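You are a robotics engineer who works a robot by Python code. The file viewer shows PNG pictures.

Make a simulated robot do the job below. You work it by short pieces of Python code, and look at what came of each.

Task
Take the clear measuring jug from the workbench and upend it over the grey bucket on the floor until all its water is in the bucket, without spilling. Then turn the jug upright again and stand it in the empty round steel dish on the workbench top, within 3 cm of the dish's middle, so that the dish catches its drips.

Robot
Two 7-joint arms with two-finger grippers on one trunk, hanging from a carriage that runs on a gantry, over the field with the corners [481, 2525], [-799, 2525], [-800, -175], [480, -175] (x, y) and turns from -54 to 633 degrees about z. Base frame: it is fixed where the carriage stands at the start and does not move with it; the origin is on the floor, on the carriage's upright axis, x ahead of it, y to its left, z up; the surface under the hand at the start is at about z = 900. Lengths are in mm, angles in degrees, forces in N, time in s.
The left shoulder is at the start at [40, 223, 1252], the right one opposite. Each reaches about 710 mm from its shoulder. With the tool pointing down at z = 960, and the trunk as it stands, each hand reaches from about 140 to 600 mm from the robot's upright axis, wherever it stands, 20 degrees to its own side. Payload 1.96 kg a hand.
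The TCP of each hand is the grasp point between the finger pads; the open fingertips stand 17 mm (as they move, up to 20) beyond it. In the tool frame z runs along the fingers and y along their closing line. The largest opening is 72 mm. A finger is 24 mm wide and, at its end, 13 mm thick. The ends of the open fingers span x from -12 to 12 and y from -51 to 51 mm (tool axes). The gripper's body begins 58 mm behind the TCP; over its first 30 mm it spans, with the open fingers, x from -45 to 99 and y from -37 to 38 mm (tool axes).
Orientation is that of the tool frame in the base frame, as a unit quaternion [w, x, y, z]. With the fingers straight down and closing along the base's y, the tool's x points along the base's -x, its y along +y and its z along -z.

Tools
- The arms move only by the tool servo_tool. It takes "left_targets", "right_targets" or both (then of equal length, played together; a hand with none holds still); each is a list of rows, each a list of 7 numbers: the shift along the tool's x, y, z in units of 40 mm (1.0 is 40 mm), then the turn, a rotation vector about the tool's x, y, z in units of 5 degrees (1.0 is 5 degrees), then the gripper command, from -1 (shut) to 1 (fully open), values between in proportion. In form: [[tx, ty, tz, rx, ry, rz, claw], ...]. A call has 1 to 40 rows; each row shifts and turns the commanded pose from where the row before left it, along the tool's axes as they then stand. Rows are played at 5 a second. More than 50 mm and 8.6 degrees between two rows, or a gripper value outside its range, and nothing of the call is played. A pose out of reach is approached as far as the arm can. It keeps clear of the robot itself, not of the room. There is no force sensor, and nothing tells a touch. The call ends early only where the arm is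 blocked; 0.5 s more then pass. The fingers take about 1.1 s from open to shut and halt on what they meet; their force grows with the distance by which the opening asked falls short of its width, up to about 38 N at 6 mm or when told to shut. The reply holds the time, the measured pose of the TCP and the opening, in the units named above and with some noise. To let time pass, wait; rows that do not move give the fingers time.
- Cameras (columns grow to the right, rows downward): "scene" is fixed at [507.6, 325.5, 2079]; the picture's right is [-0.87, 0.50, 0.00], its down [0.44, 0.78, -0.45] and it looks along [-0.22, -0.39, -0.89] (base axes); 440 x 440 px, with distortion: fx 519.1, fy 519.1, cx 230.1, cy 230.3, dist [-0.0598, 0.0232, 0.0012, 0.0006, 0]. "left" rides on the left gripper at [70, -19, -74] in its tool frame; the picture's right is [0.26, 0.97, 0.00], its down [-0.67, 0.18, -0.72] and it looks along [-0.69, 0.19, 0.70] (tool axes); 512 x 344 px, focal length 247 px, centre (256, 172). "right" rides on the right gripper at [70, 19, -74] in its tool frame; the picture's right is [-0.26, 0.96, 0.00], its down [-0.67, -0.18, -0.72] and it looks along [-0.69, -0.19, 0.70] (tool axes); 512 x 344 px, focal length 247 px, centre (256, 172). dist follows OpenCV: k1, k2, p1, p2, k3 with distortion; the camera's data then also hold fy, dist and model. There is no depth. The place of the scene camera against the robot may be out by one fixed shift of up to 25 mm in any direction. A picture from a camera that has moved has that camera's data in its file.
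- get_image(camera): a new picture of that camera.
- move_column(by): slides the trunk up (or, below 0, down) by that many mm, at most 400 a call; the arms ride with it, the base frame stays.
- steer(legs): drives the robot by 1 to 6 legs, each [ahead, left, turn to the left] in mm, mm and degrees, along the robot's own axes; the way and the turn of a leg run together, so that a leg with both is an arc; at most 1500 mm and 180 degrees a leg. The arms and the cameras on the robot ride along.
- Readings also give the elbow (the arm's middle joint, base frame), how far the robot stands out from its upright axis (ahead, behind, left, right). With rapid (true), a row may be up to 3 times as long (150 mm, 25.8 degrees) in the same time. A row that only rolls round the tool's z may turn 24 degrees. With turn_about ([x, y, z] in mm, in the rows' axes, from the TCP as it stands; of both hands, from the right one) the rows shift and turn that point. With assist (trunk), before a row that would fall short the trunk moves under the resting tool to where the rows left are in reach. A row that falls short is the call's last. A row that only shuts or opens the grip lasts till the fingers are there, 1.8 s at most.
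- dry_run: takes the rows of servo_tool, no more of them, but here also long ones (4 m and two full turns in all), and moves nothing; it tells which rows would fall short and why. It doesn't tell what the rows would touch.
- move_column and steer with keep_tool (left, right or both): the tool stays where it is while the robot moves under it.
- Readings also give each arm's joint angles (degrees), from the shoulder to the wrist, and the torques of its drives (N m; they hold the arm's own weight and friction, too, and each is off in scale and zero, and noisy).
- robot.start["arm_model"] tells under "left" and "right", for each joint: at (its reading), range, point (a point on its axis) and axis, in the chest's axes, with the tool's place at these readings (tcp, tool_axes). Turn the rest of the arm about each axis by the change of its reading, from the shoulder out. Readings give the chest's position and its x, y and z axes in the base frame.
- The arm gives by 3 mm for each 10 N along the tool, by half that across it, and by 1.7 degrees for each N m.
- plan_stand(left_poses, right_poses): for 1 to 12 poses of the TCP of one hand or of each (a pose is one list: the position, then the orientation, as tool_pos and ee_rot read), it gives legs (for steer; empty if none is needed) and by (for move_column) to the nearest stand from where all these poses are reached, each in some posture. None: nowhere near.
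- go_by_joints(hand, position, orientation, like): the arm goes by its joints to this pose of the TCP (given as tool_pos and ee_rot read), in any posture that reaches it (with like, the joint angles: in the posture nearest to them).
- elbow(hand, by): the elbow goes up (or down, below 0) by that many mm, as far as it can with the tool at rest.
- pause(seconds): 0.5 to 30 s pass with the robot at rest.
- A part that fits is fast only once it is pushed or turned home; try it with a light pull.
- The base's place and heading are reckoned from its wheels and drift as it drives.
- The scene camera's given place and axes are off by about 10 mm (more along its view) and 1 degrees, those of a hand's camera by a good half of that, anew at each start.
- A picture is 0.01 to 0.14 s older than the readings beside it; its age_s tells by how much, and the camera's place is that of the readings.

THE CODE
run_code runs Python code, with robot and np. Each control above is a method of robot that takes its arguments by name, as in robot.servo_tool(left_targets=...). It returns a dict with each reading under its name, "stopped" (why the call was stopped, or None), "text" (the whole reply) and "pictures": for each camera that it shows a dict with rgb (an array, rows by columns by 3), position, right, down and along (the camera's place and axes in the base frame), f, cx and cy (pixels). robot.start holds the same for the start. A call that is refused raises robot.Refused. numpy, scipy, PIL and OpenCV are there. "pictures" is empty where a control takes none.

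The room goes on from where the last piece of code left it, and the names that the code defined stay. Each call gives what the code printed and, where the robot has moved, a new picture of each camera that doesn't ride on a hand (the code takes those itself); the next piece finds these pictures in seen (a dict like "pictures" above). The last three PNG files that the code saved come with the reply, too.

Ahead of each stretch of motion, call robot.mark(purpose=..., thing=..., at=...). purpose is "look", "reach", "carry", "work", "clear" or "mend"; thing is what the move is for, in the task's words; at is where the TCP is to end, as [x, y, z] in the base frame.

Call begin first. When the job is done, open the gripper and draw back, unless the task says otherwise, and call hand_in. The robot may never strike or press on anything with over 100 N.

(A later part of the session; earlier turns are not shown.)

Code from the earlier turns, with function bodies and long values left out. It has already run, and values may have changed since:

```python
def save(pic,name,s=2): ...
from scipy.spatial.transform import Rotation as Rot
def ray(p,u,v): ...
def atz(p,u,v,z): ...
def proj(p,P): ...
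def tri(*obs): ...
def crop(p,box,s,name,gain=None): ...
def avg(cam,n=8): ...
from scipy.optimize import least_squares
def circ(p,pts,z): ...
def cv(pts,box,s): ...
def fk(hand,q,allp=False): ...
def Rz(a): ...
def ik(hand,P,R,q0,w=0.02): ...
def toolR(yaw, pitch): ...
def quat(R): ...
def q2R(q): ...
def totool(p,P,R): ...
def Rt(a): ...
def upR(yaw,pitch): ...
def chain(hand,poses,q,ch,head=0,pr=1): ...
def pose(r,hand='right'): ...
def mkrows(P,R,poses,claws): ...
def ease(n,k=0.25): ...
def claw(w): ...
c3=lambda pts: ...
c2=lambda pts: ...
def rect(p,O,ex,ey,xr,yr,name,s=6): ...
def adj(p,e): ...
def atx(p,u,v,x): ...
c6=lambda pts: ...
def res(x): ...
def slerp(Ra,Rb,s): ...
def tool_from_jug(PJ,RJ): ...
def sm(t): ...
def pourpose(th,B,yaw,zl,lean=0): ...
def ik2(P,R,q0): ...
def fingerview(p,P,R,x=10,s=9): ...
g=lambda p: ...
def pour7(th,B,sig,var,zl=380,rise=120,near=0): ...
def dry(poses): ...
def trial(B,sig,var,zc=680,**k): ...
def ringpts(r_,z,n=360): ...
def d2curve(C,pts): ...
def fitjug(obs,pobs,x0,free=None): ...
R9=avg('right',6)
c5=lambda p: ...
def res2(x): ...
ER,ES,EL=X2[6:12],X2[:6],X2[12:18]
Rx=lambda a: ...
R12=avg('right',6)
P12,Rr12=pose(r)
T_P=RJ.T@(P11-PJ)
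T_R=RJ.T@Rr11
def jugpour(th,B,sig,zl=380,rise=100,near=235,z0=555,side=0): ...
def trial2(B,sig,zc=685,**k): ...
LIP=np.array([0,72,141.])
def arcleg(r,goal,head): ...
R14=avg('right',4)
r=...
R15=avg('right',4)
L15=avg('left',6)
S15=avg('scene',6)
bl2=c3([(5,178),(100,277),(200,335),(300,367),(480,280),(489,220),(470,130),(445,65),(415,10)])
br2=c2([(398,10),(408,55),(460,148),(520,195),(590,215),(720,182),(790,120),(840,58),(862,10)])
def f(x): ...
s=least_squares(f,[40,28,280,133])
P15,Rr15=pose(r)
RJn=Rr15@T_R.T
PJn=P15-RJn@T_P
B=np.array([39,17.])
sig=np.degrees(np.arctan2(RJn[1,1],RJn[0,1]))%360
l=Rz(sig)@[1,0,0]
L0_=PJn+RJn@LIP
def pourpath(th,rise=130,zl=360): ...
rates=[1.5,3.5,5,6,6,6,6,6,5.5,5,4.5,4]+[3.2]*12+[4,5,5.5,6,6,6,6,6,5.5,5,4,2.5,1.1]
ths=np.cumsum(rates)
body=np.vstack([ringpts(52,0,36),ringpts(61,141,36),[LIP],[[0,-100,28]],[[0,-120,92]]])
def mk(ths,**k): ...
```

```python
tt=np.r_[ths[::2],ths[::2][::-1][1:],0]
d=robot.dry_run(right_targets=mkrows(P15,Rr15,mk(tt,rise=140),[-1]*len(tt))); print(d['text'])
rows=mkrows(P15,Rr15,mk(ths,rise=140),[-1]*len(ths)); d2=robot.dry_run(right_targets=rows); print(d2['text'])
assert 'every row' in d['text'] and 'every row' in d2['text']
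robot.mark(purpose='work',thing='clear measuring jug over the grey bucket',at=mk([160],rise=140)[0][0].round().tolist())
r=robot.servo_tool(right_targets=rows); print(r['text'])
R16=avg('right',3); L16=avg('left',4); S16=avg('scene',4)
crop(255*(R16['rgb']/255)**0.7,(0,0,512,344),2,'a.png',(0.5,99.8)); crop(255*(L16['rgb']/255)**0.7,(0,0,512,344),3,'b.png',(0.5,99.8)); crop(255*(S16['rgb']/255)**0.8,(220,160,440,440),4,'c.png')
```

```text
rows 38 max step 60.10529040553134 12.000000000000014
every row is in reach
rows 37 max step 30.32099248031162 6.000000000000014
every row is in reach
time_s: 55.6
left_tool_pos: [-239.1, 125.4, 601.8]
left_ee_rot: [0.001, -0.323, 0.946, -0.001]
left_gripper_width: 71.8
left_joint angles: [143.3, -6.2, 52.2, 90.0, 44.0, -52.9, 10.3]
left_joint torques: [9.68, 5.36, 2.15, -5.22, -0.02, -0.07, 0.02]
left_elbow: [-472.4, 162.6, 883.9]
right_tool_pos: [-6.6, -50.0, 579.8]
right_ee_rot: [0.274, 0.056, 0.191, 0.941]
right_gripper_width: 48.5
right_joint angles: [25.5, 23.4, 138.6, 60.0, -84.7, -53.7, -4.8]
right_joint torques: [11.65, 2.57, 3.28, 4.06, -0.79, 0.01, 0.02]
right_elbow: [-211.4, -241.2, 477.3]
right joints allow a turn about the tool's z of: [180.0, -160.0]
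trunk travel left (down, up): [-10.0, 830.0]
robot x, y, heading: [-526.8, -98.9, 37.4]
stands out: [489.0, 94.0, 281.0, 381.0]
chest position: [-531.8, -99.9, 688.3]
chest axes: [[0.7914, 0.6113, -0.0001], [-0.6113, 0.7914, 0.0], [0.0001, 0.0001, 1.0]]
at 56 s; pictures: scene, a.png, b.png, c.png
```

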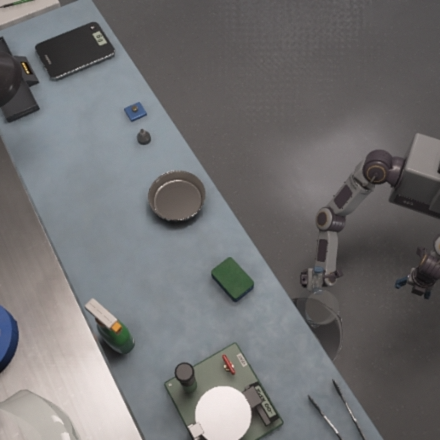

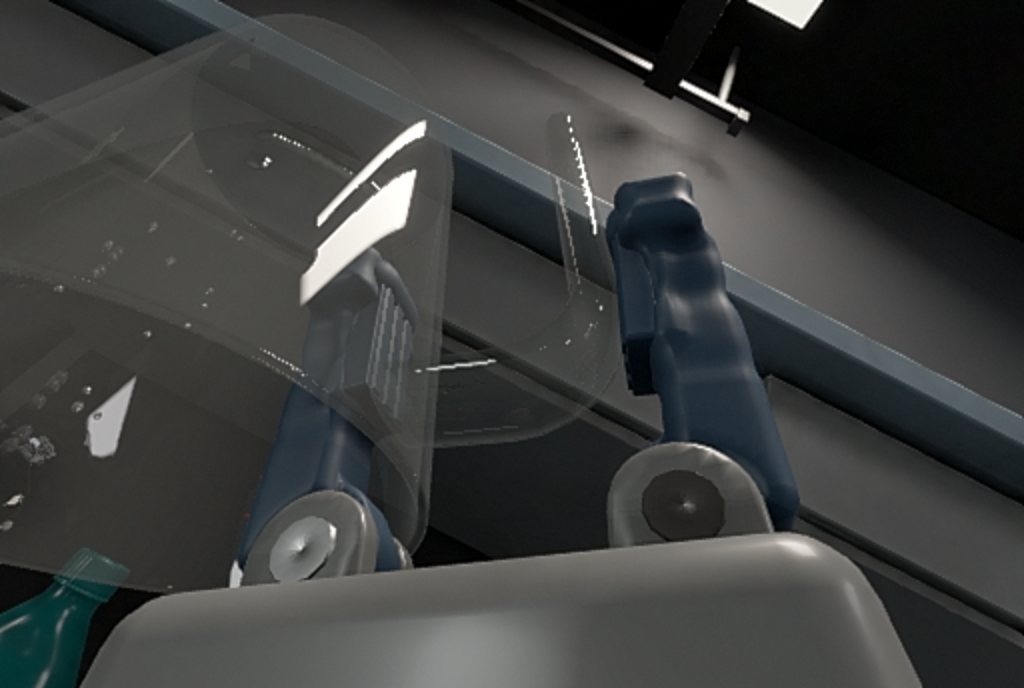

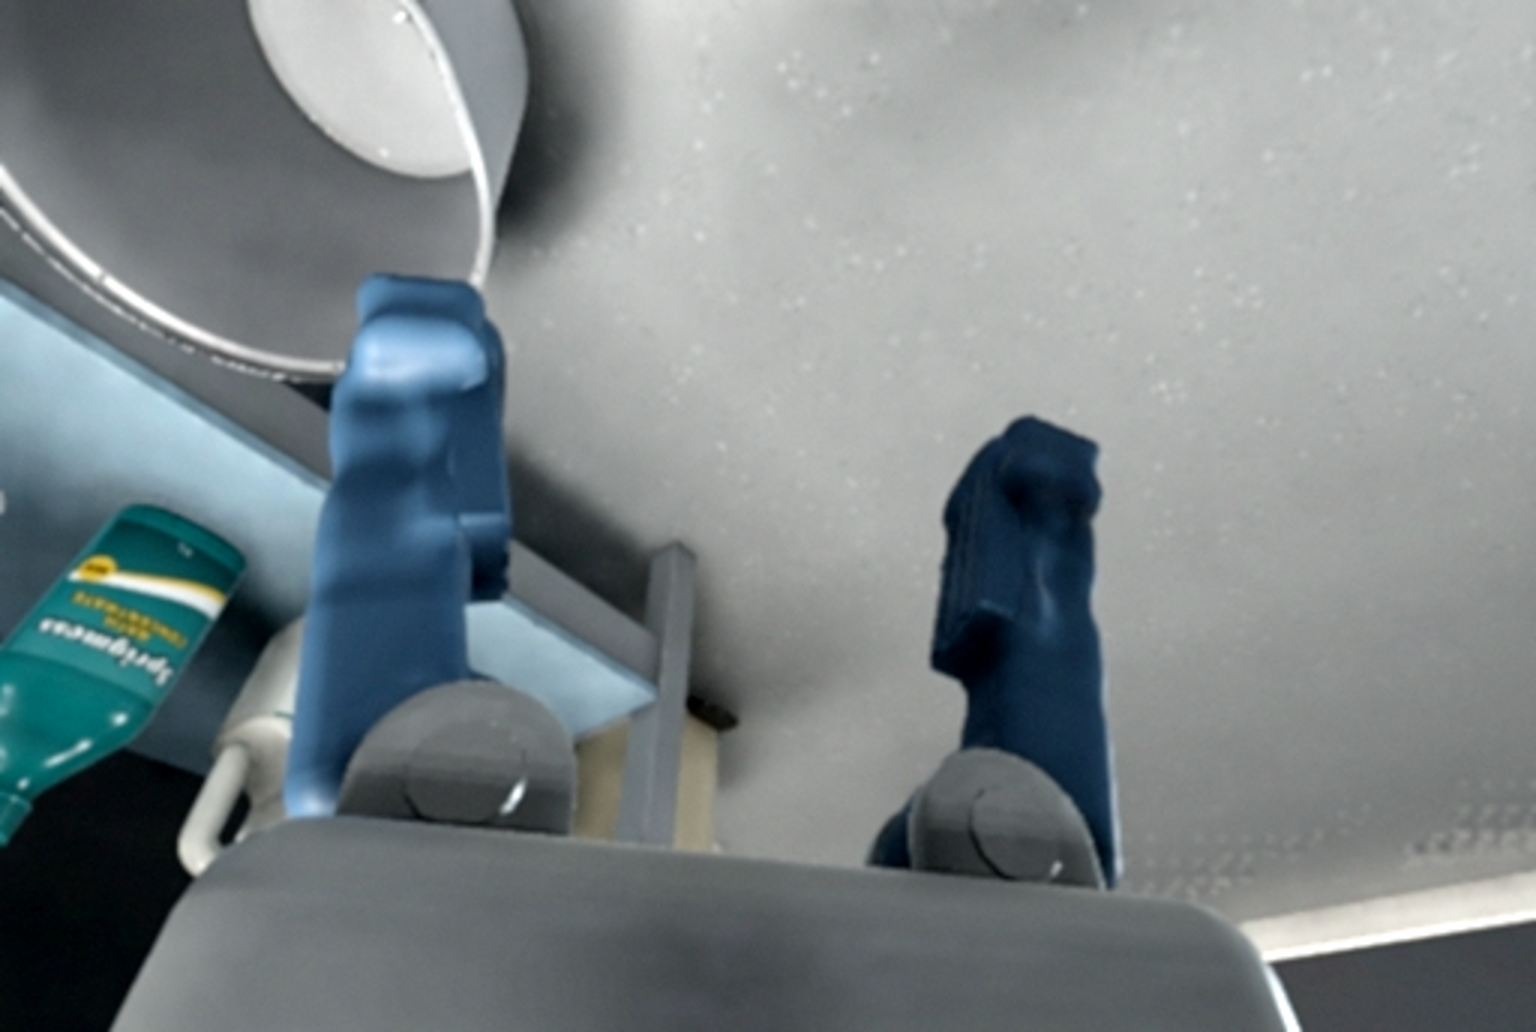

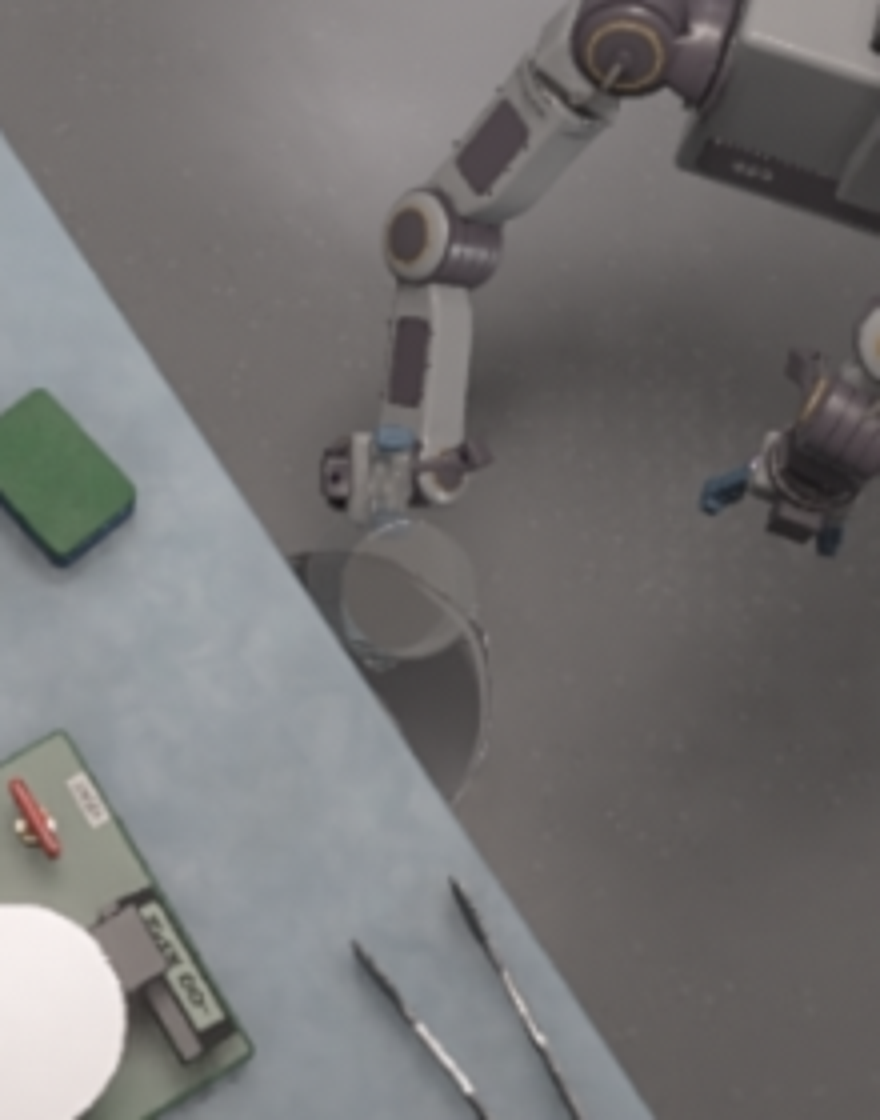

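```python
robot.mark(purpose='work',thing='clear measuring jug over the grey bucket',at=[-7,-50,580])
r=robot.pause(seconds=3); print(r['time_s'],r['right_gripper_width'],r['right_tool_pos'])
R17=avg('right',4); L17=avg('left',8); S17=avg('scene',6)
crop(255*(R17['rgb']/255)**0.6,(0,0,330,344),3,'a.png',(0.5,99))
crop(np.hstack([L15['rgb'][0:90,60:200],L17['rgb'][0:90,60:200]]),(0,0,280,90),6,'b.png',(2,99.5))
P17,Rr17=pose(r); print('tilt',np.degrees(np.arccos((Rr17@T_R.T)[2,2])))
# way back
def pourback(th):
    RJ_=Rz(sig-90)@Rx(-th); p,_=pourpath(th,rise=140); L=p+RJ_@LIP
    return L-RJ_@LIP,RJ_
tb=160*(1-ease(27,0.2)); 
rows=mkrows(P17,Rr17,[tool_from_jug(*pourback(t)) for t in tb],[-1]*len(tb)); print(robot.dry_run(right_targets=rows)['text'])
```

```text
59.1 48.5 [-6.6, -49.7, 579.4]
tilt 160.12451750472917
rows 27 max step 34.87112479224484 6.9267736643558875
every row is in reach
at 59 s; pictures: scene, a.png, b.png
```

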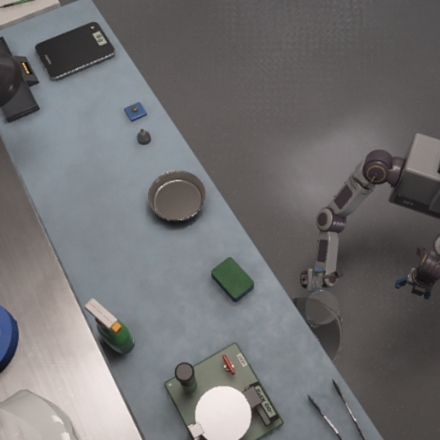

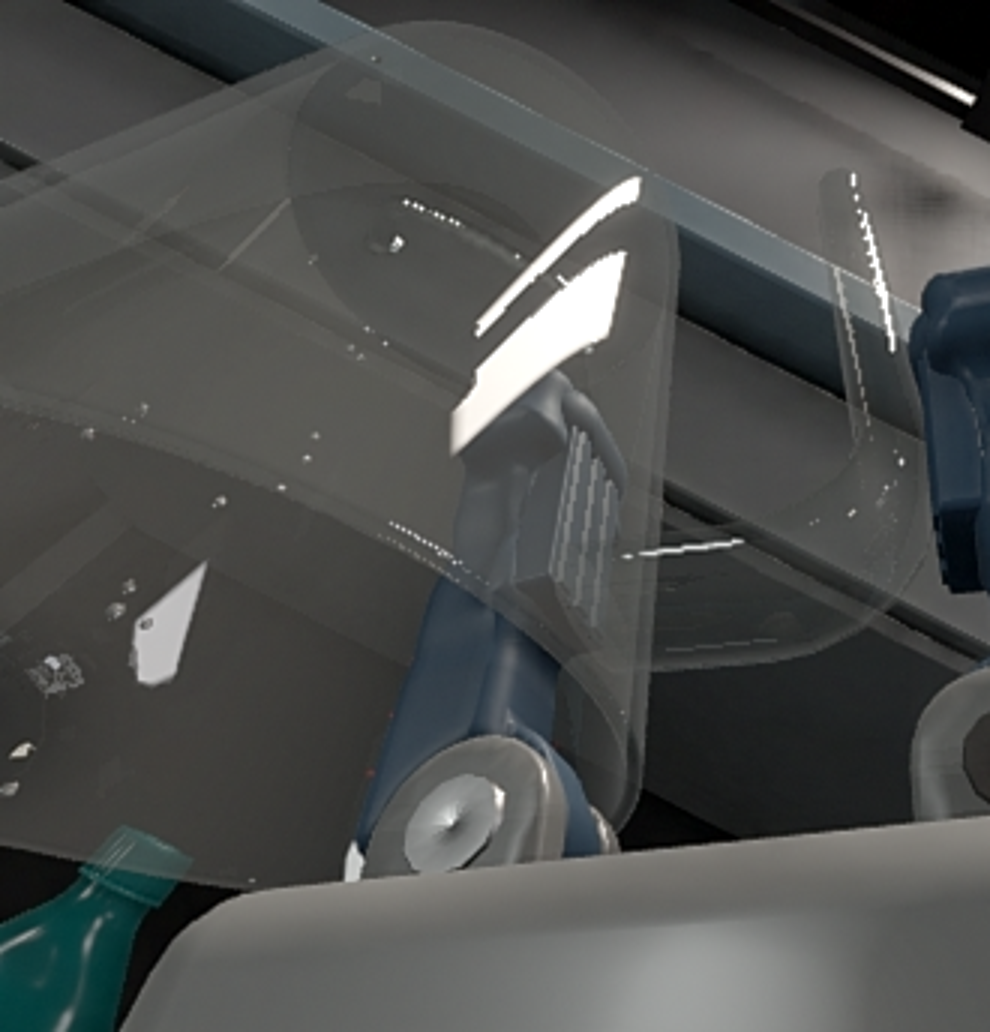

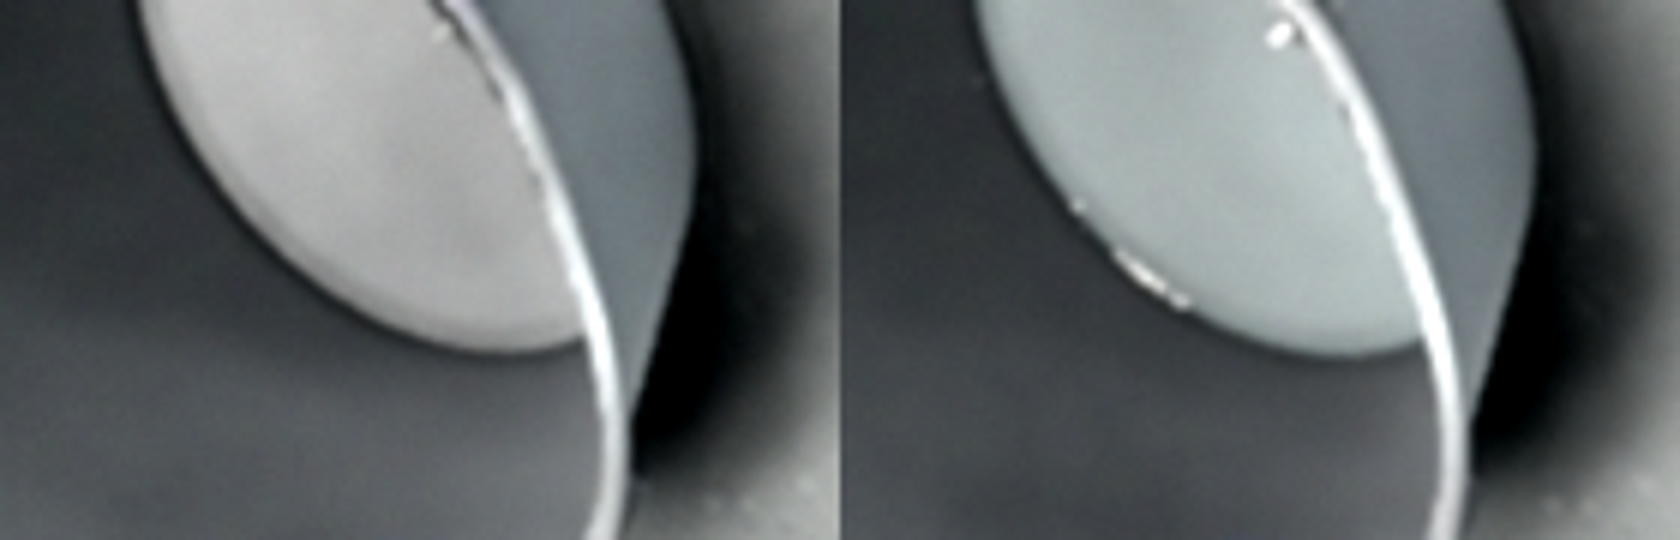

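```python
Ls=(lambda p:p[0]+p[1]@LIP)(pourpath(160,rise=140))
def pourback(th,dip):
    RJ_=Rz(sig-90)@Rx(-th); p,_=pourpath(th,rise=140); L=p+RJ_@LIP
    L[:2]=L0_[:2]+(Ls[:2]+(np.array([47,30])-Ls[:2])*(1-sm((th-100)/60))-L0_[:2])*sm(th/85)
    L[2]=np.interp(th,[0,160],[L0_[2],Ls[2]])-dip*np.sin(np.pi*th/160)**2
    return L-RJ_@LIP,RJ_
ok=None
for dip in (40,80,120):
    rows=mkrows(P17,Rr17,[tool_from_jug(*pourback(t,dip)) for t in tb],[-1]*len(tb)); t=robot.dry_run(right_targets=rows)['text']; print(dip,t)
    if 'every row' in t and ok is None: ok=(dip,rows)
dip,rows=ok
print(dip,max((body@pourback(t,dip)[1].T+pourback(t,dip)[0])[:,0].max() for t in tb))
robot.mark(purpose='work',thing='clear measuring jug',at=P15.round().tolist())
r=robot.servo_tool(right_targets=rows); print(r['text'])
R18=avg('right',4); P18,Rr18=pose(r)
crop(255*(R18['rgb']/255)**0.8,(0,0,512,344),3,'a.png',(0.5,99.8))
```

```text
rows 27 max step 21.16092663234925 6.9267736643558875
40 every row is in reach
rows 27 max step 19.310569718429257 6.9267736643558875
80 every row is in reach
rows 27 max step 20.595400058724866 6.9267736643558875
120 every row is in reach
40 170.16273627658578
time_s: 65.1
left_tool_pos: [-239.0, 125.3, 601.8]
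left_ee_rot: [0.001, -0.323, 0.946, -0.001]
left_gripper_width: 71.8
left_joint angles: [143.3, -6.2, 52.2, 90.0, 44.0, -52.8, 10.3]
left_joint torques: [9.96, 5.51, 1.97, -4.98, -0.02, -0.04, 0.01]
left_elbow: [-472.2, 162.3, 885.5]
right_tool_pos: [1.0, -20.0, 522.8]
right_ee_rot: [-0.006, 0.276, 0.961, -0.021]
right_gripper_width: 48.0
right_joint angles: [112.8, 25.2, 59.5, 62.6, 84.6, -28.0, 12.3]
right_joint torques: [15.54, -1.27, 4.26, -2.46, 0.25, 0.0, -0.03]
right_elbow: [-123.9, -179.2, 770.0]
right joints allow a turn about the tool's z of: [160.0, -280.0]
trunk travel left (down, up): [-10.0, 830.0]
robot x, y, heading: [-526.8, -98.9, 37.4]
stands out: [525.0, 94.0, 281.0, 386.0]
chest position: [-529.8, -98.7, 688.6]
chest axes: [[0.7914, 0.6113, -0.0001], [-0.6113, 0.7914, 0.0], [0.0001, 0.0001, 1.0]]
at 65 s; pictures: scene, a.png
```

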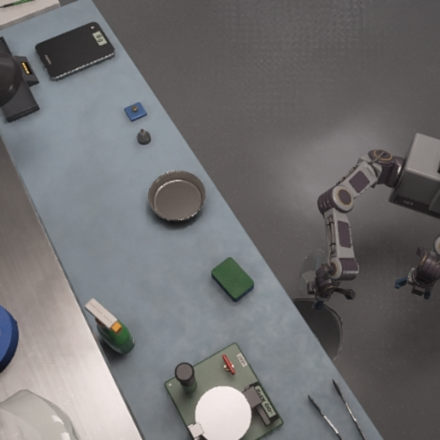

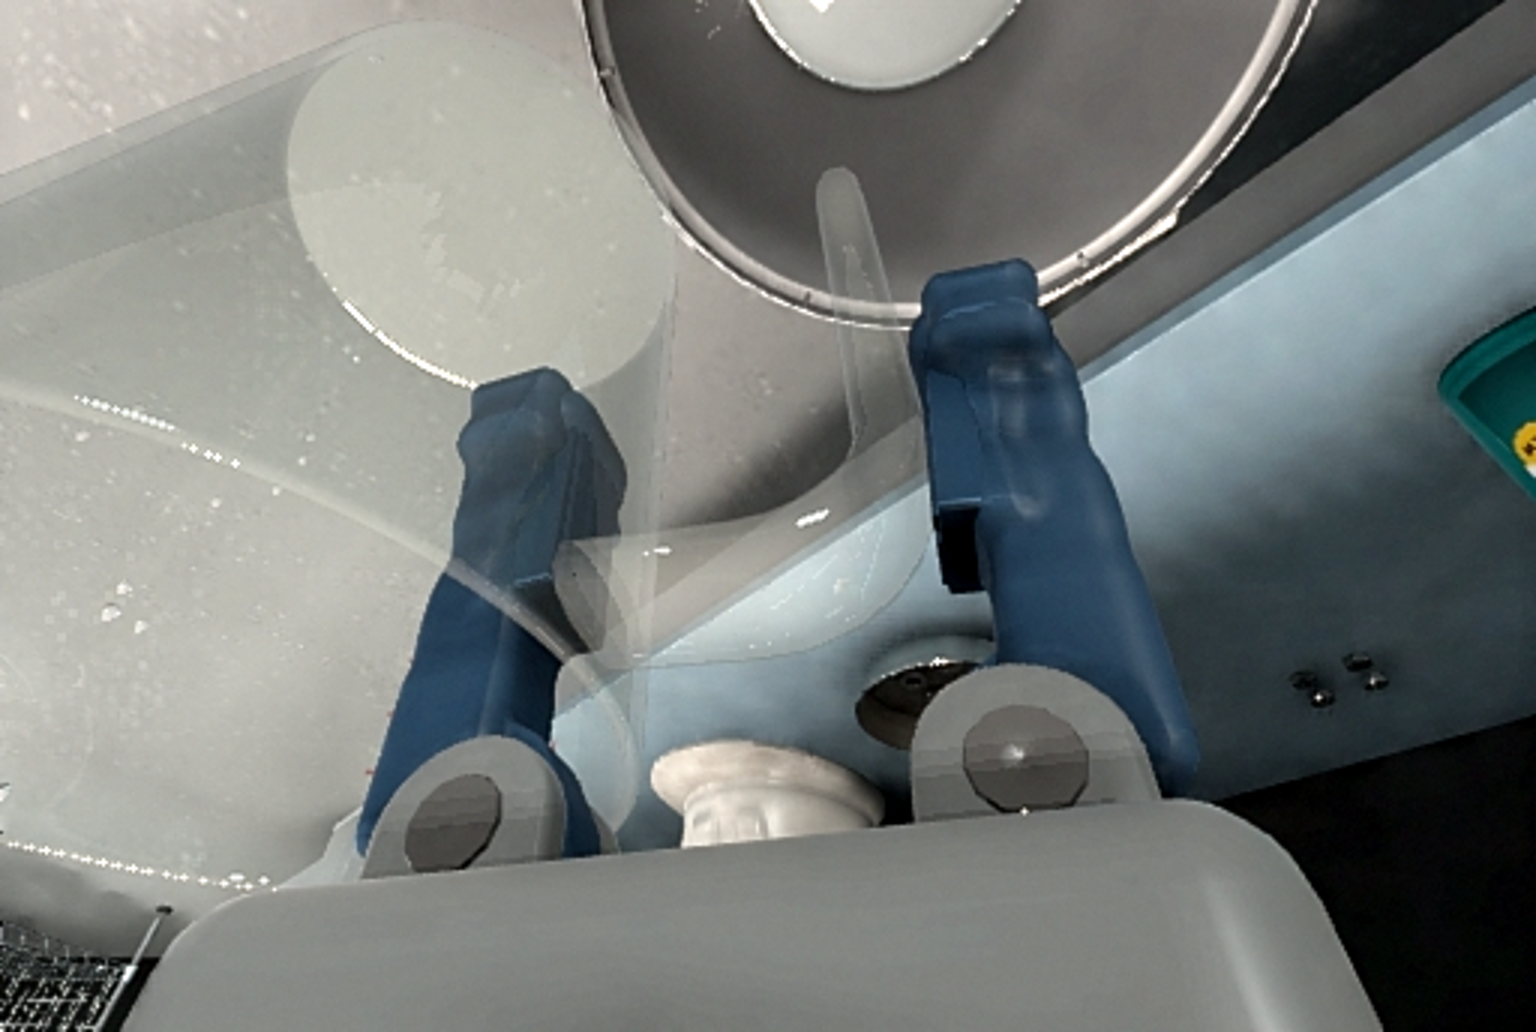

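```python
DISH=np.array([300.5,-342.])
robot.mark(purpose='carry',thing='clear measuring jug to the steel dish',at=[368,-303,1016])
r=robot.move_column(by=400); print(r['stopped'],r['right_tool_pos'])
assert r['stopped'] is None
r=robot.move_column(by=170); print(r['stopped'],r['right_tool_pos'])
assert r['stopped'] is None
P,R=pose(r); PJn=P-R@T_R.T@T_P; print('jug',PJn); assert PJn[2]>970
ch=np.array(r['chest position']); ax=np.array(r['chest axes'])[0]; h0=np.degrees(np.arctan2(ax[1],ax[0]))
rel=(Rz(-h0)@(PJn-ch))[:2]; goal=DISH-Rz(10)[:2,:2]@rel; leg=arcleg(r,goal,10); print(rel,goal,leg)
# check that the arc stays inside the track
pos=ch[:2].copy(); ys=[]
for i in range(100):
    pos=pos+Rz(h0+leg[2]*(i+.5)/100)[:2,:2]@np.array(leg[:2])/100; ys.append(pos[1])
print(min(ys),max(ys),pos); assert min(ys)>-170
r=robot.steer(legs=[leg]); print(r['text'])
R19=avg('right',6); L19=avg('left',6); S19=avg('scene',6); P19,Rr19=pose(r)
crop(255*(R19['rgb']/255)**0.8,(0,0,512,344),3,'a.png',(0.5,99.8)); crop(255*(L19['rgb']/255)**0.8,(0,0,512,344),2,'b.png',(0.5,99.8)); crop(S19,(120,120,240,240),8,'c.png',(0.5,99.5))
```

```text
None [-0.9, -20.1, 921.2]
None [-0.3, -21.6, 1091.1]
jug [-40.  -89.3 981.8]
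[ 394.8 -292.8] [-139.2 -122.2] [352.79944127471805, -181.57549848087686, -27.68352438851049]
-122.2473477523342 -85.37969227785135 [-139.2 -122.2]
time_s: 75.9
left_tool_pos: [227.3, -48.9, 1172.8]
left_ee_rot: [0.0, -0.092, 0.996, 0.0]
left_gripper_width: 71.8
left_joint angles: [143.3, -6.2, 52.3, 89.7, 44.3, -53.1, 10.0]
left_joint torques: [9.82, 5.08, 2.03, -5.39, 0.0, -0.11, -0.02]
left_elbow: [41.4, 91.9, 1452.1]
right_tool_pos: [373.8, -288.2, 1093.8]
right_ee_rot: [-0.011, 0.494, 0.869, -0.021]
right_gripper_width: 48.0
right_joint angles: [114.2, 24.7, 56.7, 63.6, 82.8, -30.1, 13.4]
right_joint torques: [15.05, -1.3, 4.09, -2.88, 0.26, -0.05, -0.05]
right_elbow: [189.5, -372.6, 1344.3]
trunk travel left (down, up): [-580.0, 260.0]
robot x, y, heading: [-132.3, -119.8, 10.5]
stands out: [525.0, 94.0, 281.0, 385.0]
chest position: [-133.9, -115.8, 1256.5]
chest axes: [[0.9831, 0.1832, 0.0], [-0.1832, 0.9831, -0.0001], [0.0, 0.0001, 1.0]]
at 76 s; pictures: scene, a.png, b.png, c.png
```

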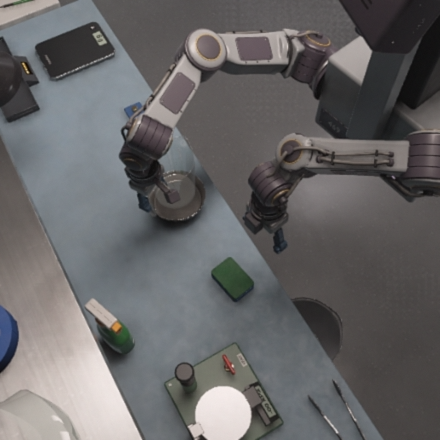

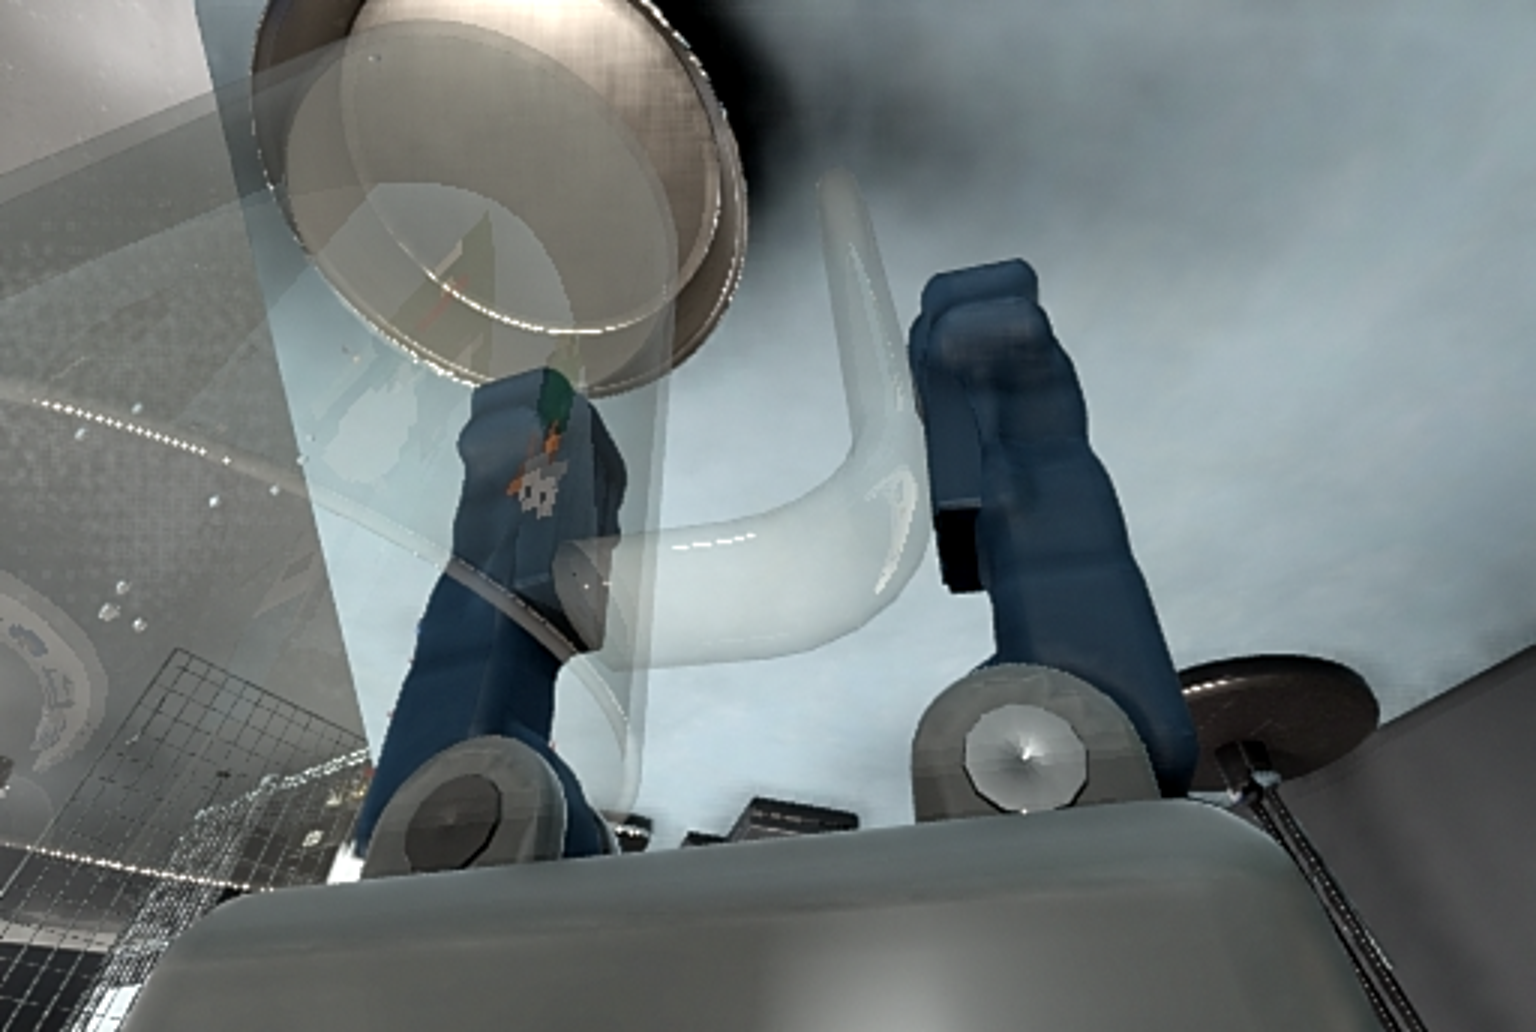

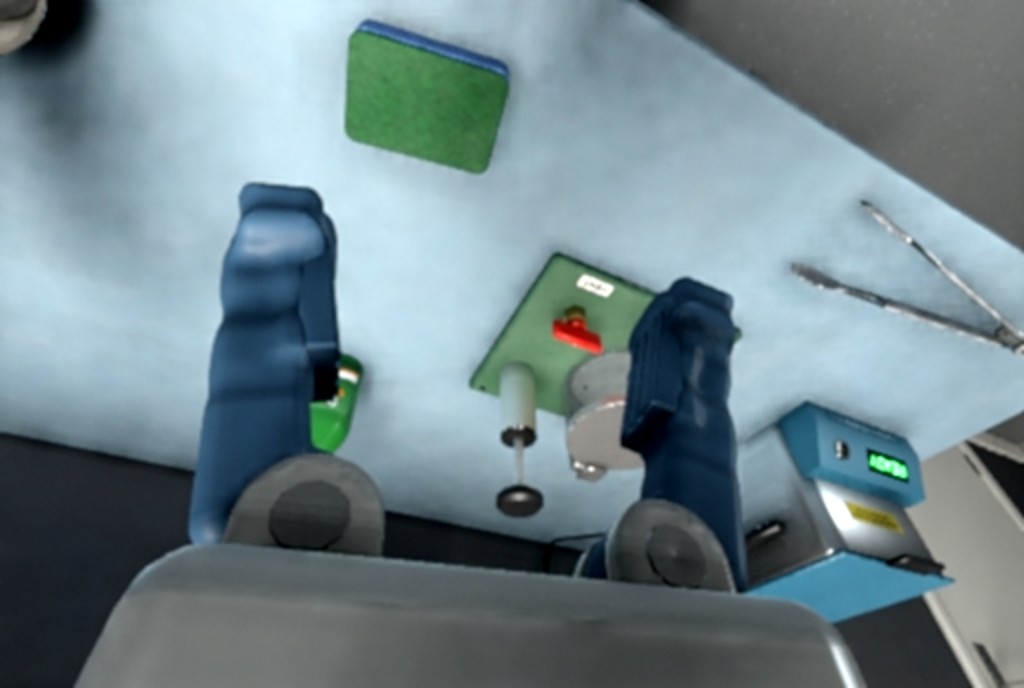

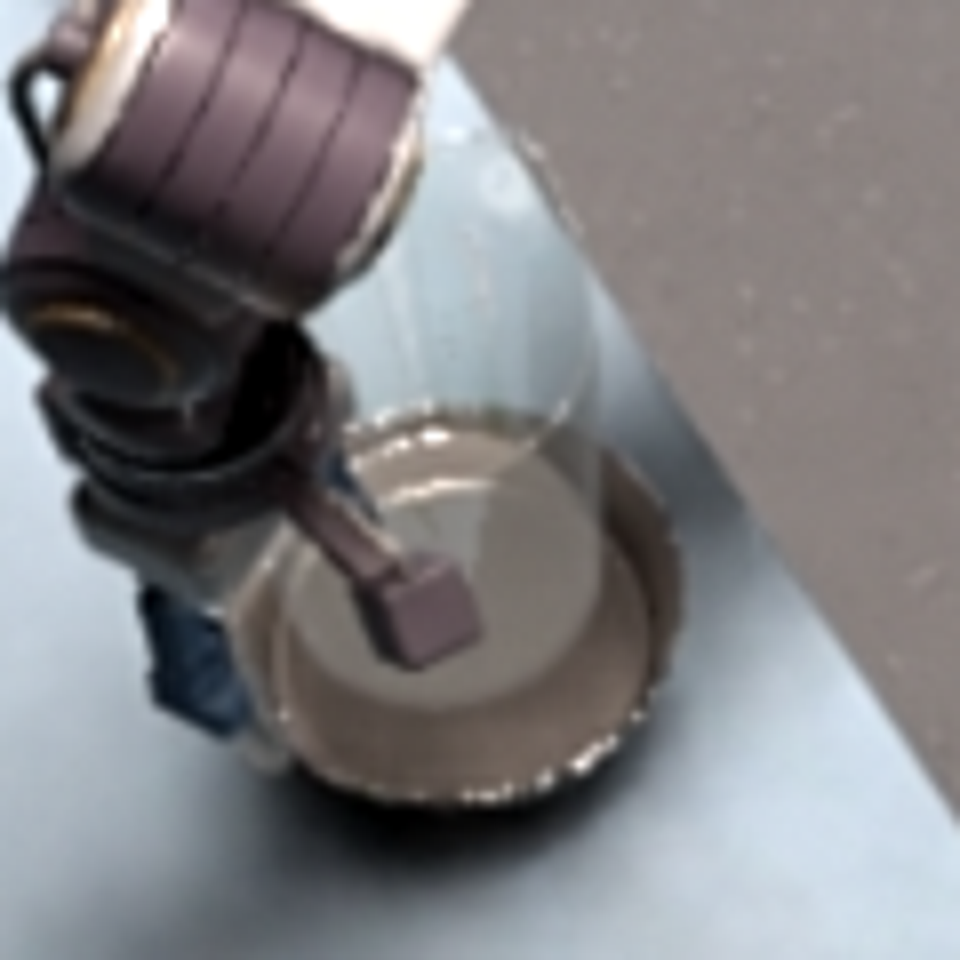

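```python
R19a=adj(R19,ER)
d19=c3([(262,15),(252,100),(272,190),(340,303),(430,368),(640,385),(705,335),(742,250),(732,140),(690,55)])
b19=c3([(345,100),(372,210),(450,293),(520,325),(600,331),(690,270),(718,200),(700,110),(640,15)])
for z in (936,940,944): print(z,circ(R19a,d19,z))
for z in (903,907,911): print(z,circ(R19a,b19,z))
def inhand(pic,Pw,Rw,botpts,rimpts,tip):
    c=adj(pic,ER); RJn=Rw@T_R.T; PJn=Pw-RJn@T_P; yaw=np.degrees(np.arctan2(RJn[1,0],RJn[0,0]))
    p,Rj=fitjug([(c,(52.4,2),c3(botpts)),(c,(59.6,141.3),c3(rimpts))],[(c,np.array([0,-93.3,31.2]),c3([tip])[0])],np.r_[PJn,yaw,0,0],np.array([.2,.2,.2,.2,.2,.2]))
    print('  model',PJn,'T_P',Rj.T@(Pw-p),'dR',np.degrees(Rot.from_matrix(Rj.T@Rw@T_R.T).as_rotvec())); return p,Rj
pa,Ra=inhand(R12,P12,Rr12,[(450,18),(390,27),(540,43),(620,105),(675,185)],[(10,397),(150,437),(300,497),(440,575),(540,645),(635,760),(100,840),(20,820)],(852,185))
pb,Rb=inhand(R19,P19,Rr19,[(430,20),(370,30),(520,45),(600,103),(660,190)],[(40,402),(130,428),(225,460),(450,570),(550,640),(625,730),(100,863),(230,885)],(838,186))
```

```text
936 (array([ 294.4, -347.7,   76.7]), np.float64(1.9))
940 (array([ 295.5, -345.5,   75.4]), np.float64(1.8))
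944 (array([ 296.5, -343.3,   74. ]), np.float64(1.8))
903 (array([ 294.3, -349.1,   65. ]), np.float64(1.6))
907 (array([ 295.2, -347.1,   64. ]), np.float64(1.6))
911 (array([ 296.2, -345.2,   63. ]), np.float64(1.6))
fit [ 450.3 -332.7  920.1   41.1   -0.1    0.4] rms 0.87 sd [0.5 0.9 0.4 0.5 0.2 0.2]
  model [ 452.7 -330.6  919.3] T_P [ -2.8 -78.8 108.2] dR [ 0.2 -0.6 -5.3]
fit [ 303.1 -332.9  985.8  125.4    1.8    0.5] rms 0.77 sd [1.  0.5 0.4 0.5 0.3 0.2]
  model [ 307.6 -330.4  984.5] T_P [ -5.6 -80.1 110.5] dR [-1.8 -0.5 -4.9]
at 76 s; pictures: none, as the robot has not moved
```

```python
yawb=np.degrees(np.arctan2(Rb[1,0],Rb[0,0])); pb2=pb+[1,1,0]
Tp=Rb.T@(P19-pb2); Tr=Rb.T@Rr19
Rj_t=Rz(yawb); Pt=np.array([295.5,-345.5,905.])+Rj_t@Tp; Pt[2]=1014.8; Rt_=Rj_t@Tr; print(Pt)
n=14; poses=[]
zz=np.cumsum([2,5,8,10,11,11,10,8,6,4,2.5,1.5,1,0.5]); zz/=zz[-1]
for i in range(n):
    a=sm((i+1)/6)
    poses.append((np.r_[P19[:2]+(Pt[:2]-P19[:2])*a,P19[2]+(Pt[2]-P19[2])*zz[i]],slerp(Rr19,Rt_,a)))
rows=mkrows(P19,Rr19,poses,[-1]*n); d=robot.dry_run(right_targets=rows); print(d['text']); assert 'every row' in d['text']
robot.mark(purpose='carry',thing='clear measuring jug into the steel dish',at=Pt.round().tolist())
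r=robot.servo_tool(right_targets=rows); print(r['text'])
R20=avg('right',6); S20=avg('scene',6); P20,Rr20=pose(r)
crop(255*(R20['rgb']/255)**0.8,(0,0,512,344),3,'a.png',(0.5,99.8)); crop(S20,(120,120,240,240),8,'c.png',(0.5,99.5))
```

```text
[ 363.  -304.6 1014.8]
rows 14 max step 11.392202210358601 0.45642532183700285
every row is in reach
time_s: 78.8
left_tool_pos: [229.3, -49.4, 1172.4]
left_ee_rot: [0.001, -0.092, 0.996, 0.0]
left_gripper_width: 71.8
left_joint angles: [143.3, -6.2, 52.3, 89.7, 44.3, -53.1, 10.0]
left_joint torques: [9.95, 5.32, 2.09, -5.17, -0.02, -0.11, 0.02]
left_elbow: [39.3, 88.4, 1452.6]
right_tool_pos: [366.0, -303.1, 1025.9]
right_ee_rot: [-0.014, 0.497, 0.868, -0.015]
right_gripper_width: 48.0
right_joint angles: [111.3, 29.4, 48.7, 74.2, 67.4, -27.3, 22.7]
right_joint torques: [2.28, -0.24, -0.58, -0.5, -0.63, 0.77, -0.07]
right_elbow: [193.1, -395.0, 1325.1]
right joints allow a turn about the tool's z of: [160.0, -280.0]
trunk travel left (down, up): [-580.0, 260.0]
robot x, y, heading: [-131.9, -119.9, 10.4]
stands out: [515.0, 94.0, 280.0, 408.0]
chest position: [-132.3, -116.7, 1255.7]
chest axes: [[0.9831, 0.183, 0.0014], [-0.183, 0.9831, -0.0007], [-0.0015, 0.0004, 1.0]]
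at 79 s; pictures: scene, a.png, c.png
```

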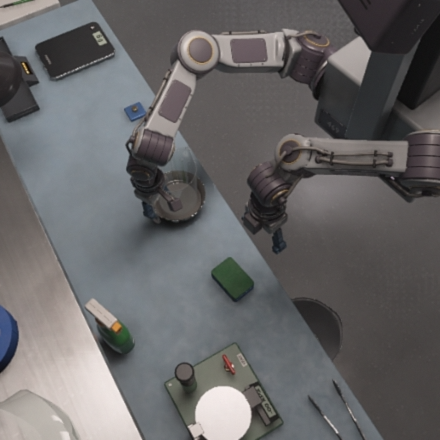

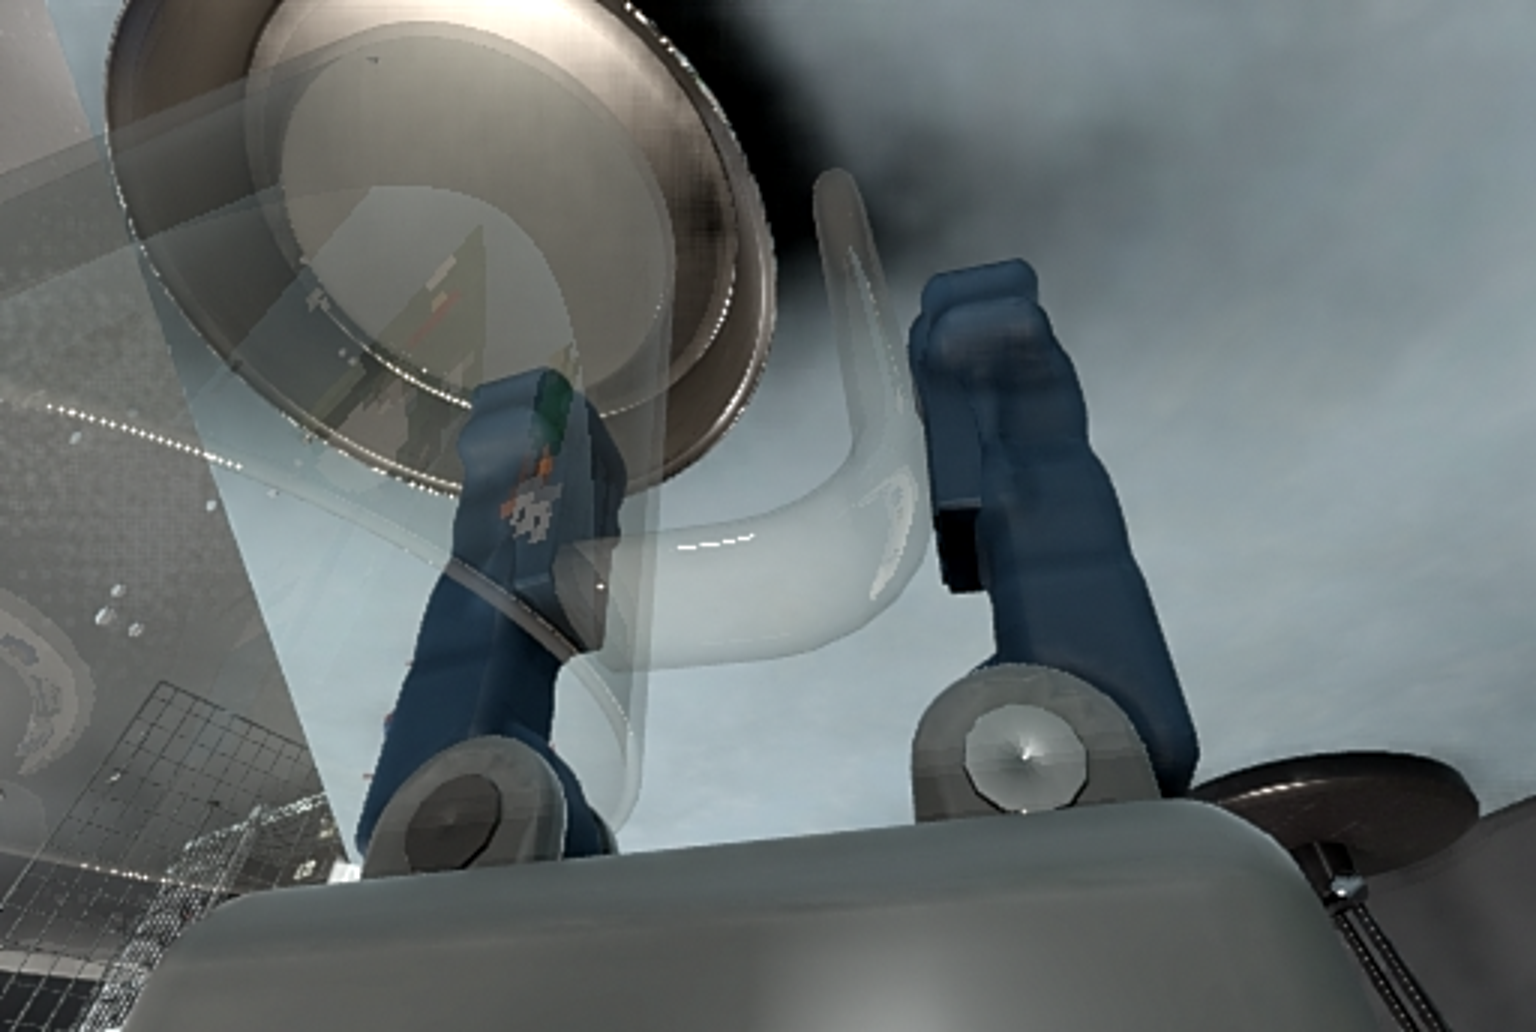

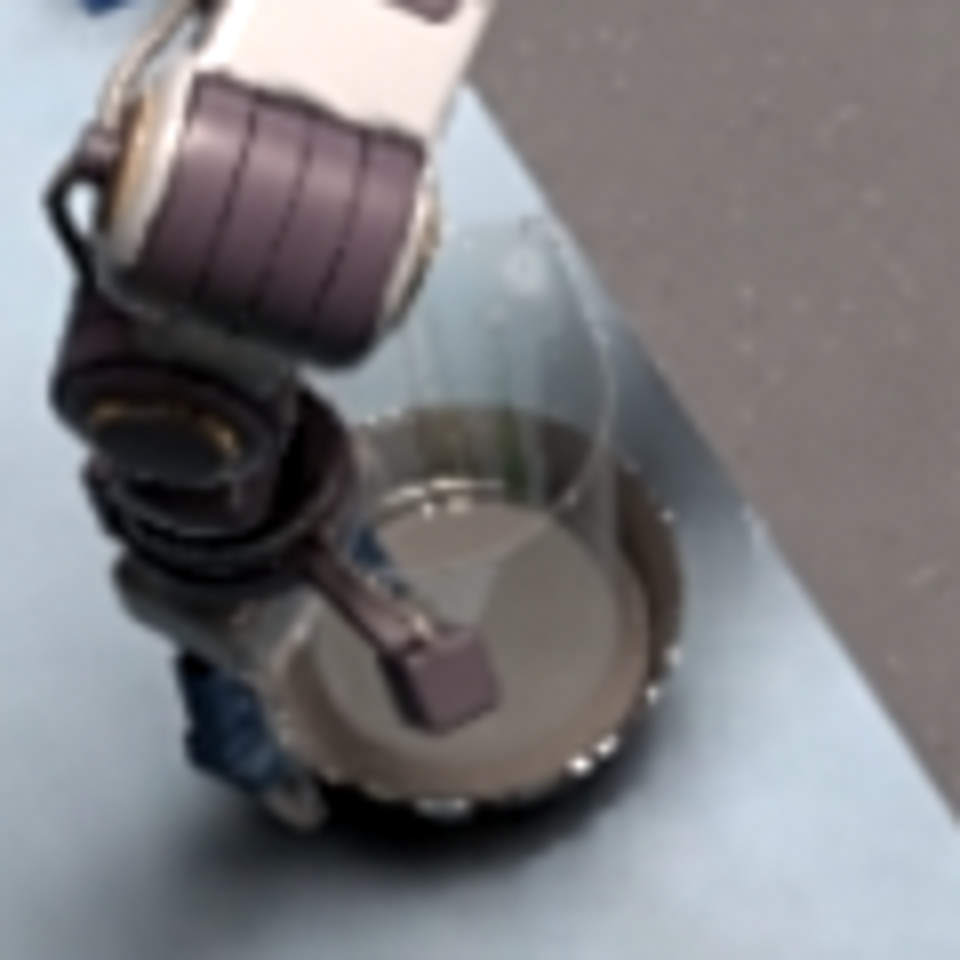

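```python
R20a=adj(R20,ER)
d20=c3([(118,15),(106,100),(122,205),(180,315),(300,428),(440,490),(680,470),(745,400),(773,280),(745,165),(690,70),(635,10)])
b20=c3([(275,10),(248,90),(262,195),(320,300),(400,372),(460,402),(630,407),(700,360),(735,270),(718,180),(665,90),(590,15)])
def fitc(obs,x0):
    f=lambda x:[np.linalg.norm(atz(c,u,v,x[2])[:2]-x[:2])-x[3] for c,pp in obs for u,v in pp]
    s=least_squares(f,x0); return s.x,np.abs(s.fun).max()
print('rim',fitc([(R19a,d19),(R20a,d20)],[296,-345,940,75]))
print('floor',fitc([(R19a,b19),(R20a,b20)],[296,-345,906,64]))
for z in (936,940,944): print(z,circ(R20a,d20,z),circ(R19a,d19,z))
for z in (903,907,911,915): print(z,circ(R20a,b20,z),circ(R19a,b19,z))
pc,Rc_=inhand(R20,P20,Rr20,[(425,21),(365,31),(515,46),(595,103),(657,190)],[(50,408),(140,434),(240,467),(450,570),(550,640),(625,730),(100,868),(200,885)],(835,187))
crop(255*(R20['rgb']/255)**0.8,(20,0,310,180),5,'a.png',(1,99))
crop(R14,(210,225,310,290),12,'b.png',(1,99))
crop(R9,(90,120,240,220),8,'c.png',(1,99))
```

```text
rim (array([ 295. , -347.4,  934.6,   77.8]), np.float64(2.6448390146987464))
floor (array([ 295.8, -348.7,  903.9,   64.9]), np.float64(2.7486990979445807))
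936 (array([ 296.4, -346. ,   77.6]), np.float64(1.1)) (array([ 294.4, -347.7,   76.7]), np.float64(1.9))
940 (array([ 297.7, -343.3,   75.8]), np.float64(1.1)) (array([ 295.5, -345.5,   75.4]), np.float64(1.8))
944 (array([ 299. , -340.6,   73.9]), np.float64(1.1)) (array([ 296.5, -343.3,   74. ]), np.float64(1.8))
903 (array([ 296.5, -349.2,   65.4]), np.float64(1.8)) (array([ 294.3, -349.1,   65. ]), np.float64(1.6))
907 (array([ 297.6, -346.9,   64.1]), np.float64(1.7)) (array([ 295.2, -347.1,   64. ]), np.float64(1.6))
911 (array([ 298.6, -344.6,   62.8]), np.float64(1.7)) (array([ 296.2, -345.2,   63. ]), np.float64(1.6))
915 (array([ 299.7, -342.3,   61.5]), np.float64(1.7)) (array([ 297.1, -343.2,   62. ]), np.float64(1.6))
fit [ 296.5 -345.3  918.8  125.     1.7   -0.1] rms 0.72 sd [1.  0.5 0.4 0.5 0.2 0.2]
  model [ 299.6 -343.4  916. ] T_P [ -5.1 -78.  109.4] dR [-2.2 -0.5 -4.9]
at 79 s; pictures: a.png, b.png, c.png
```

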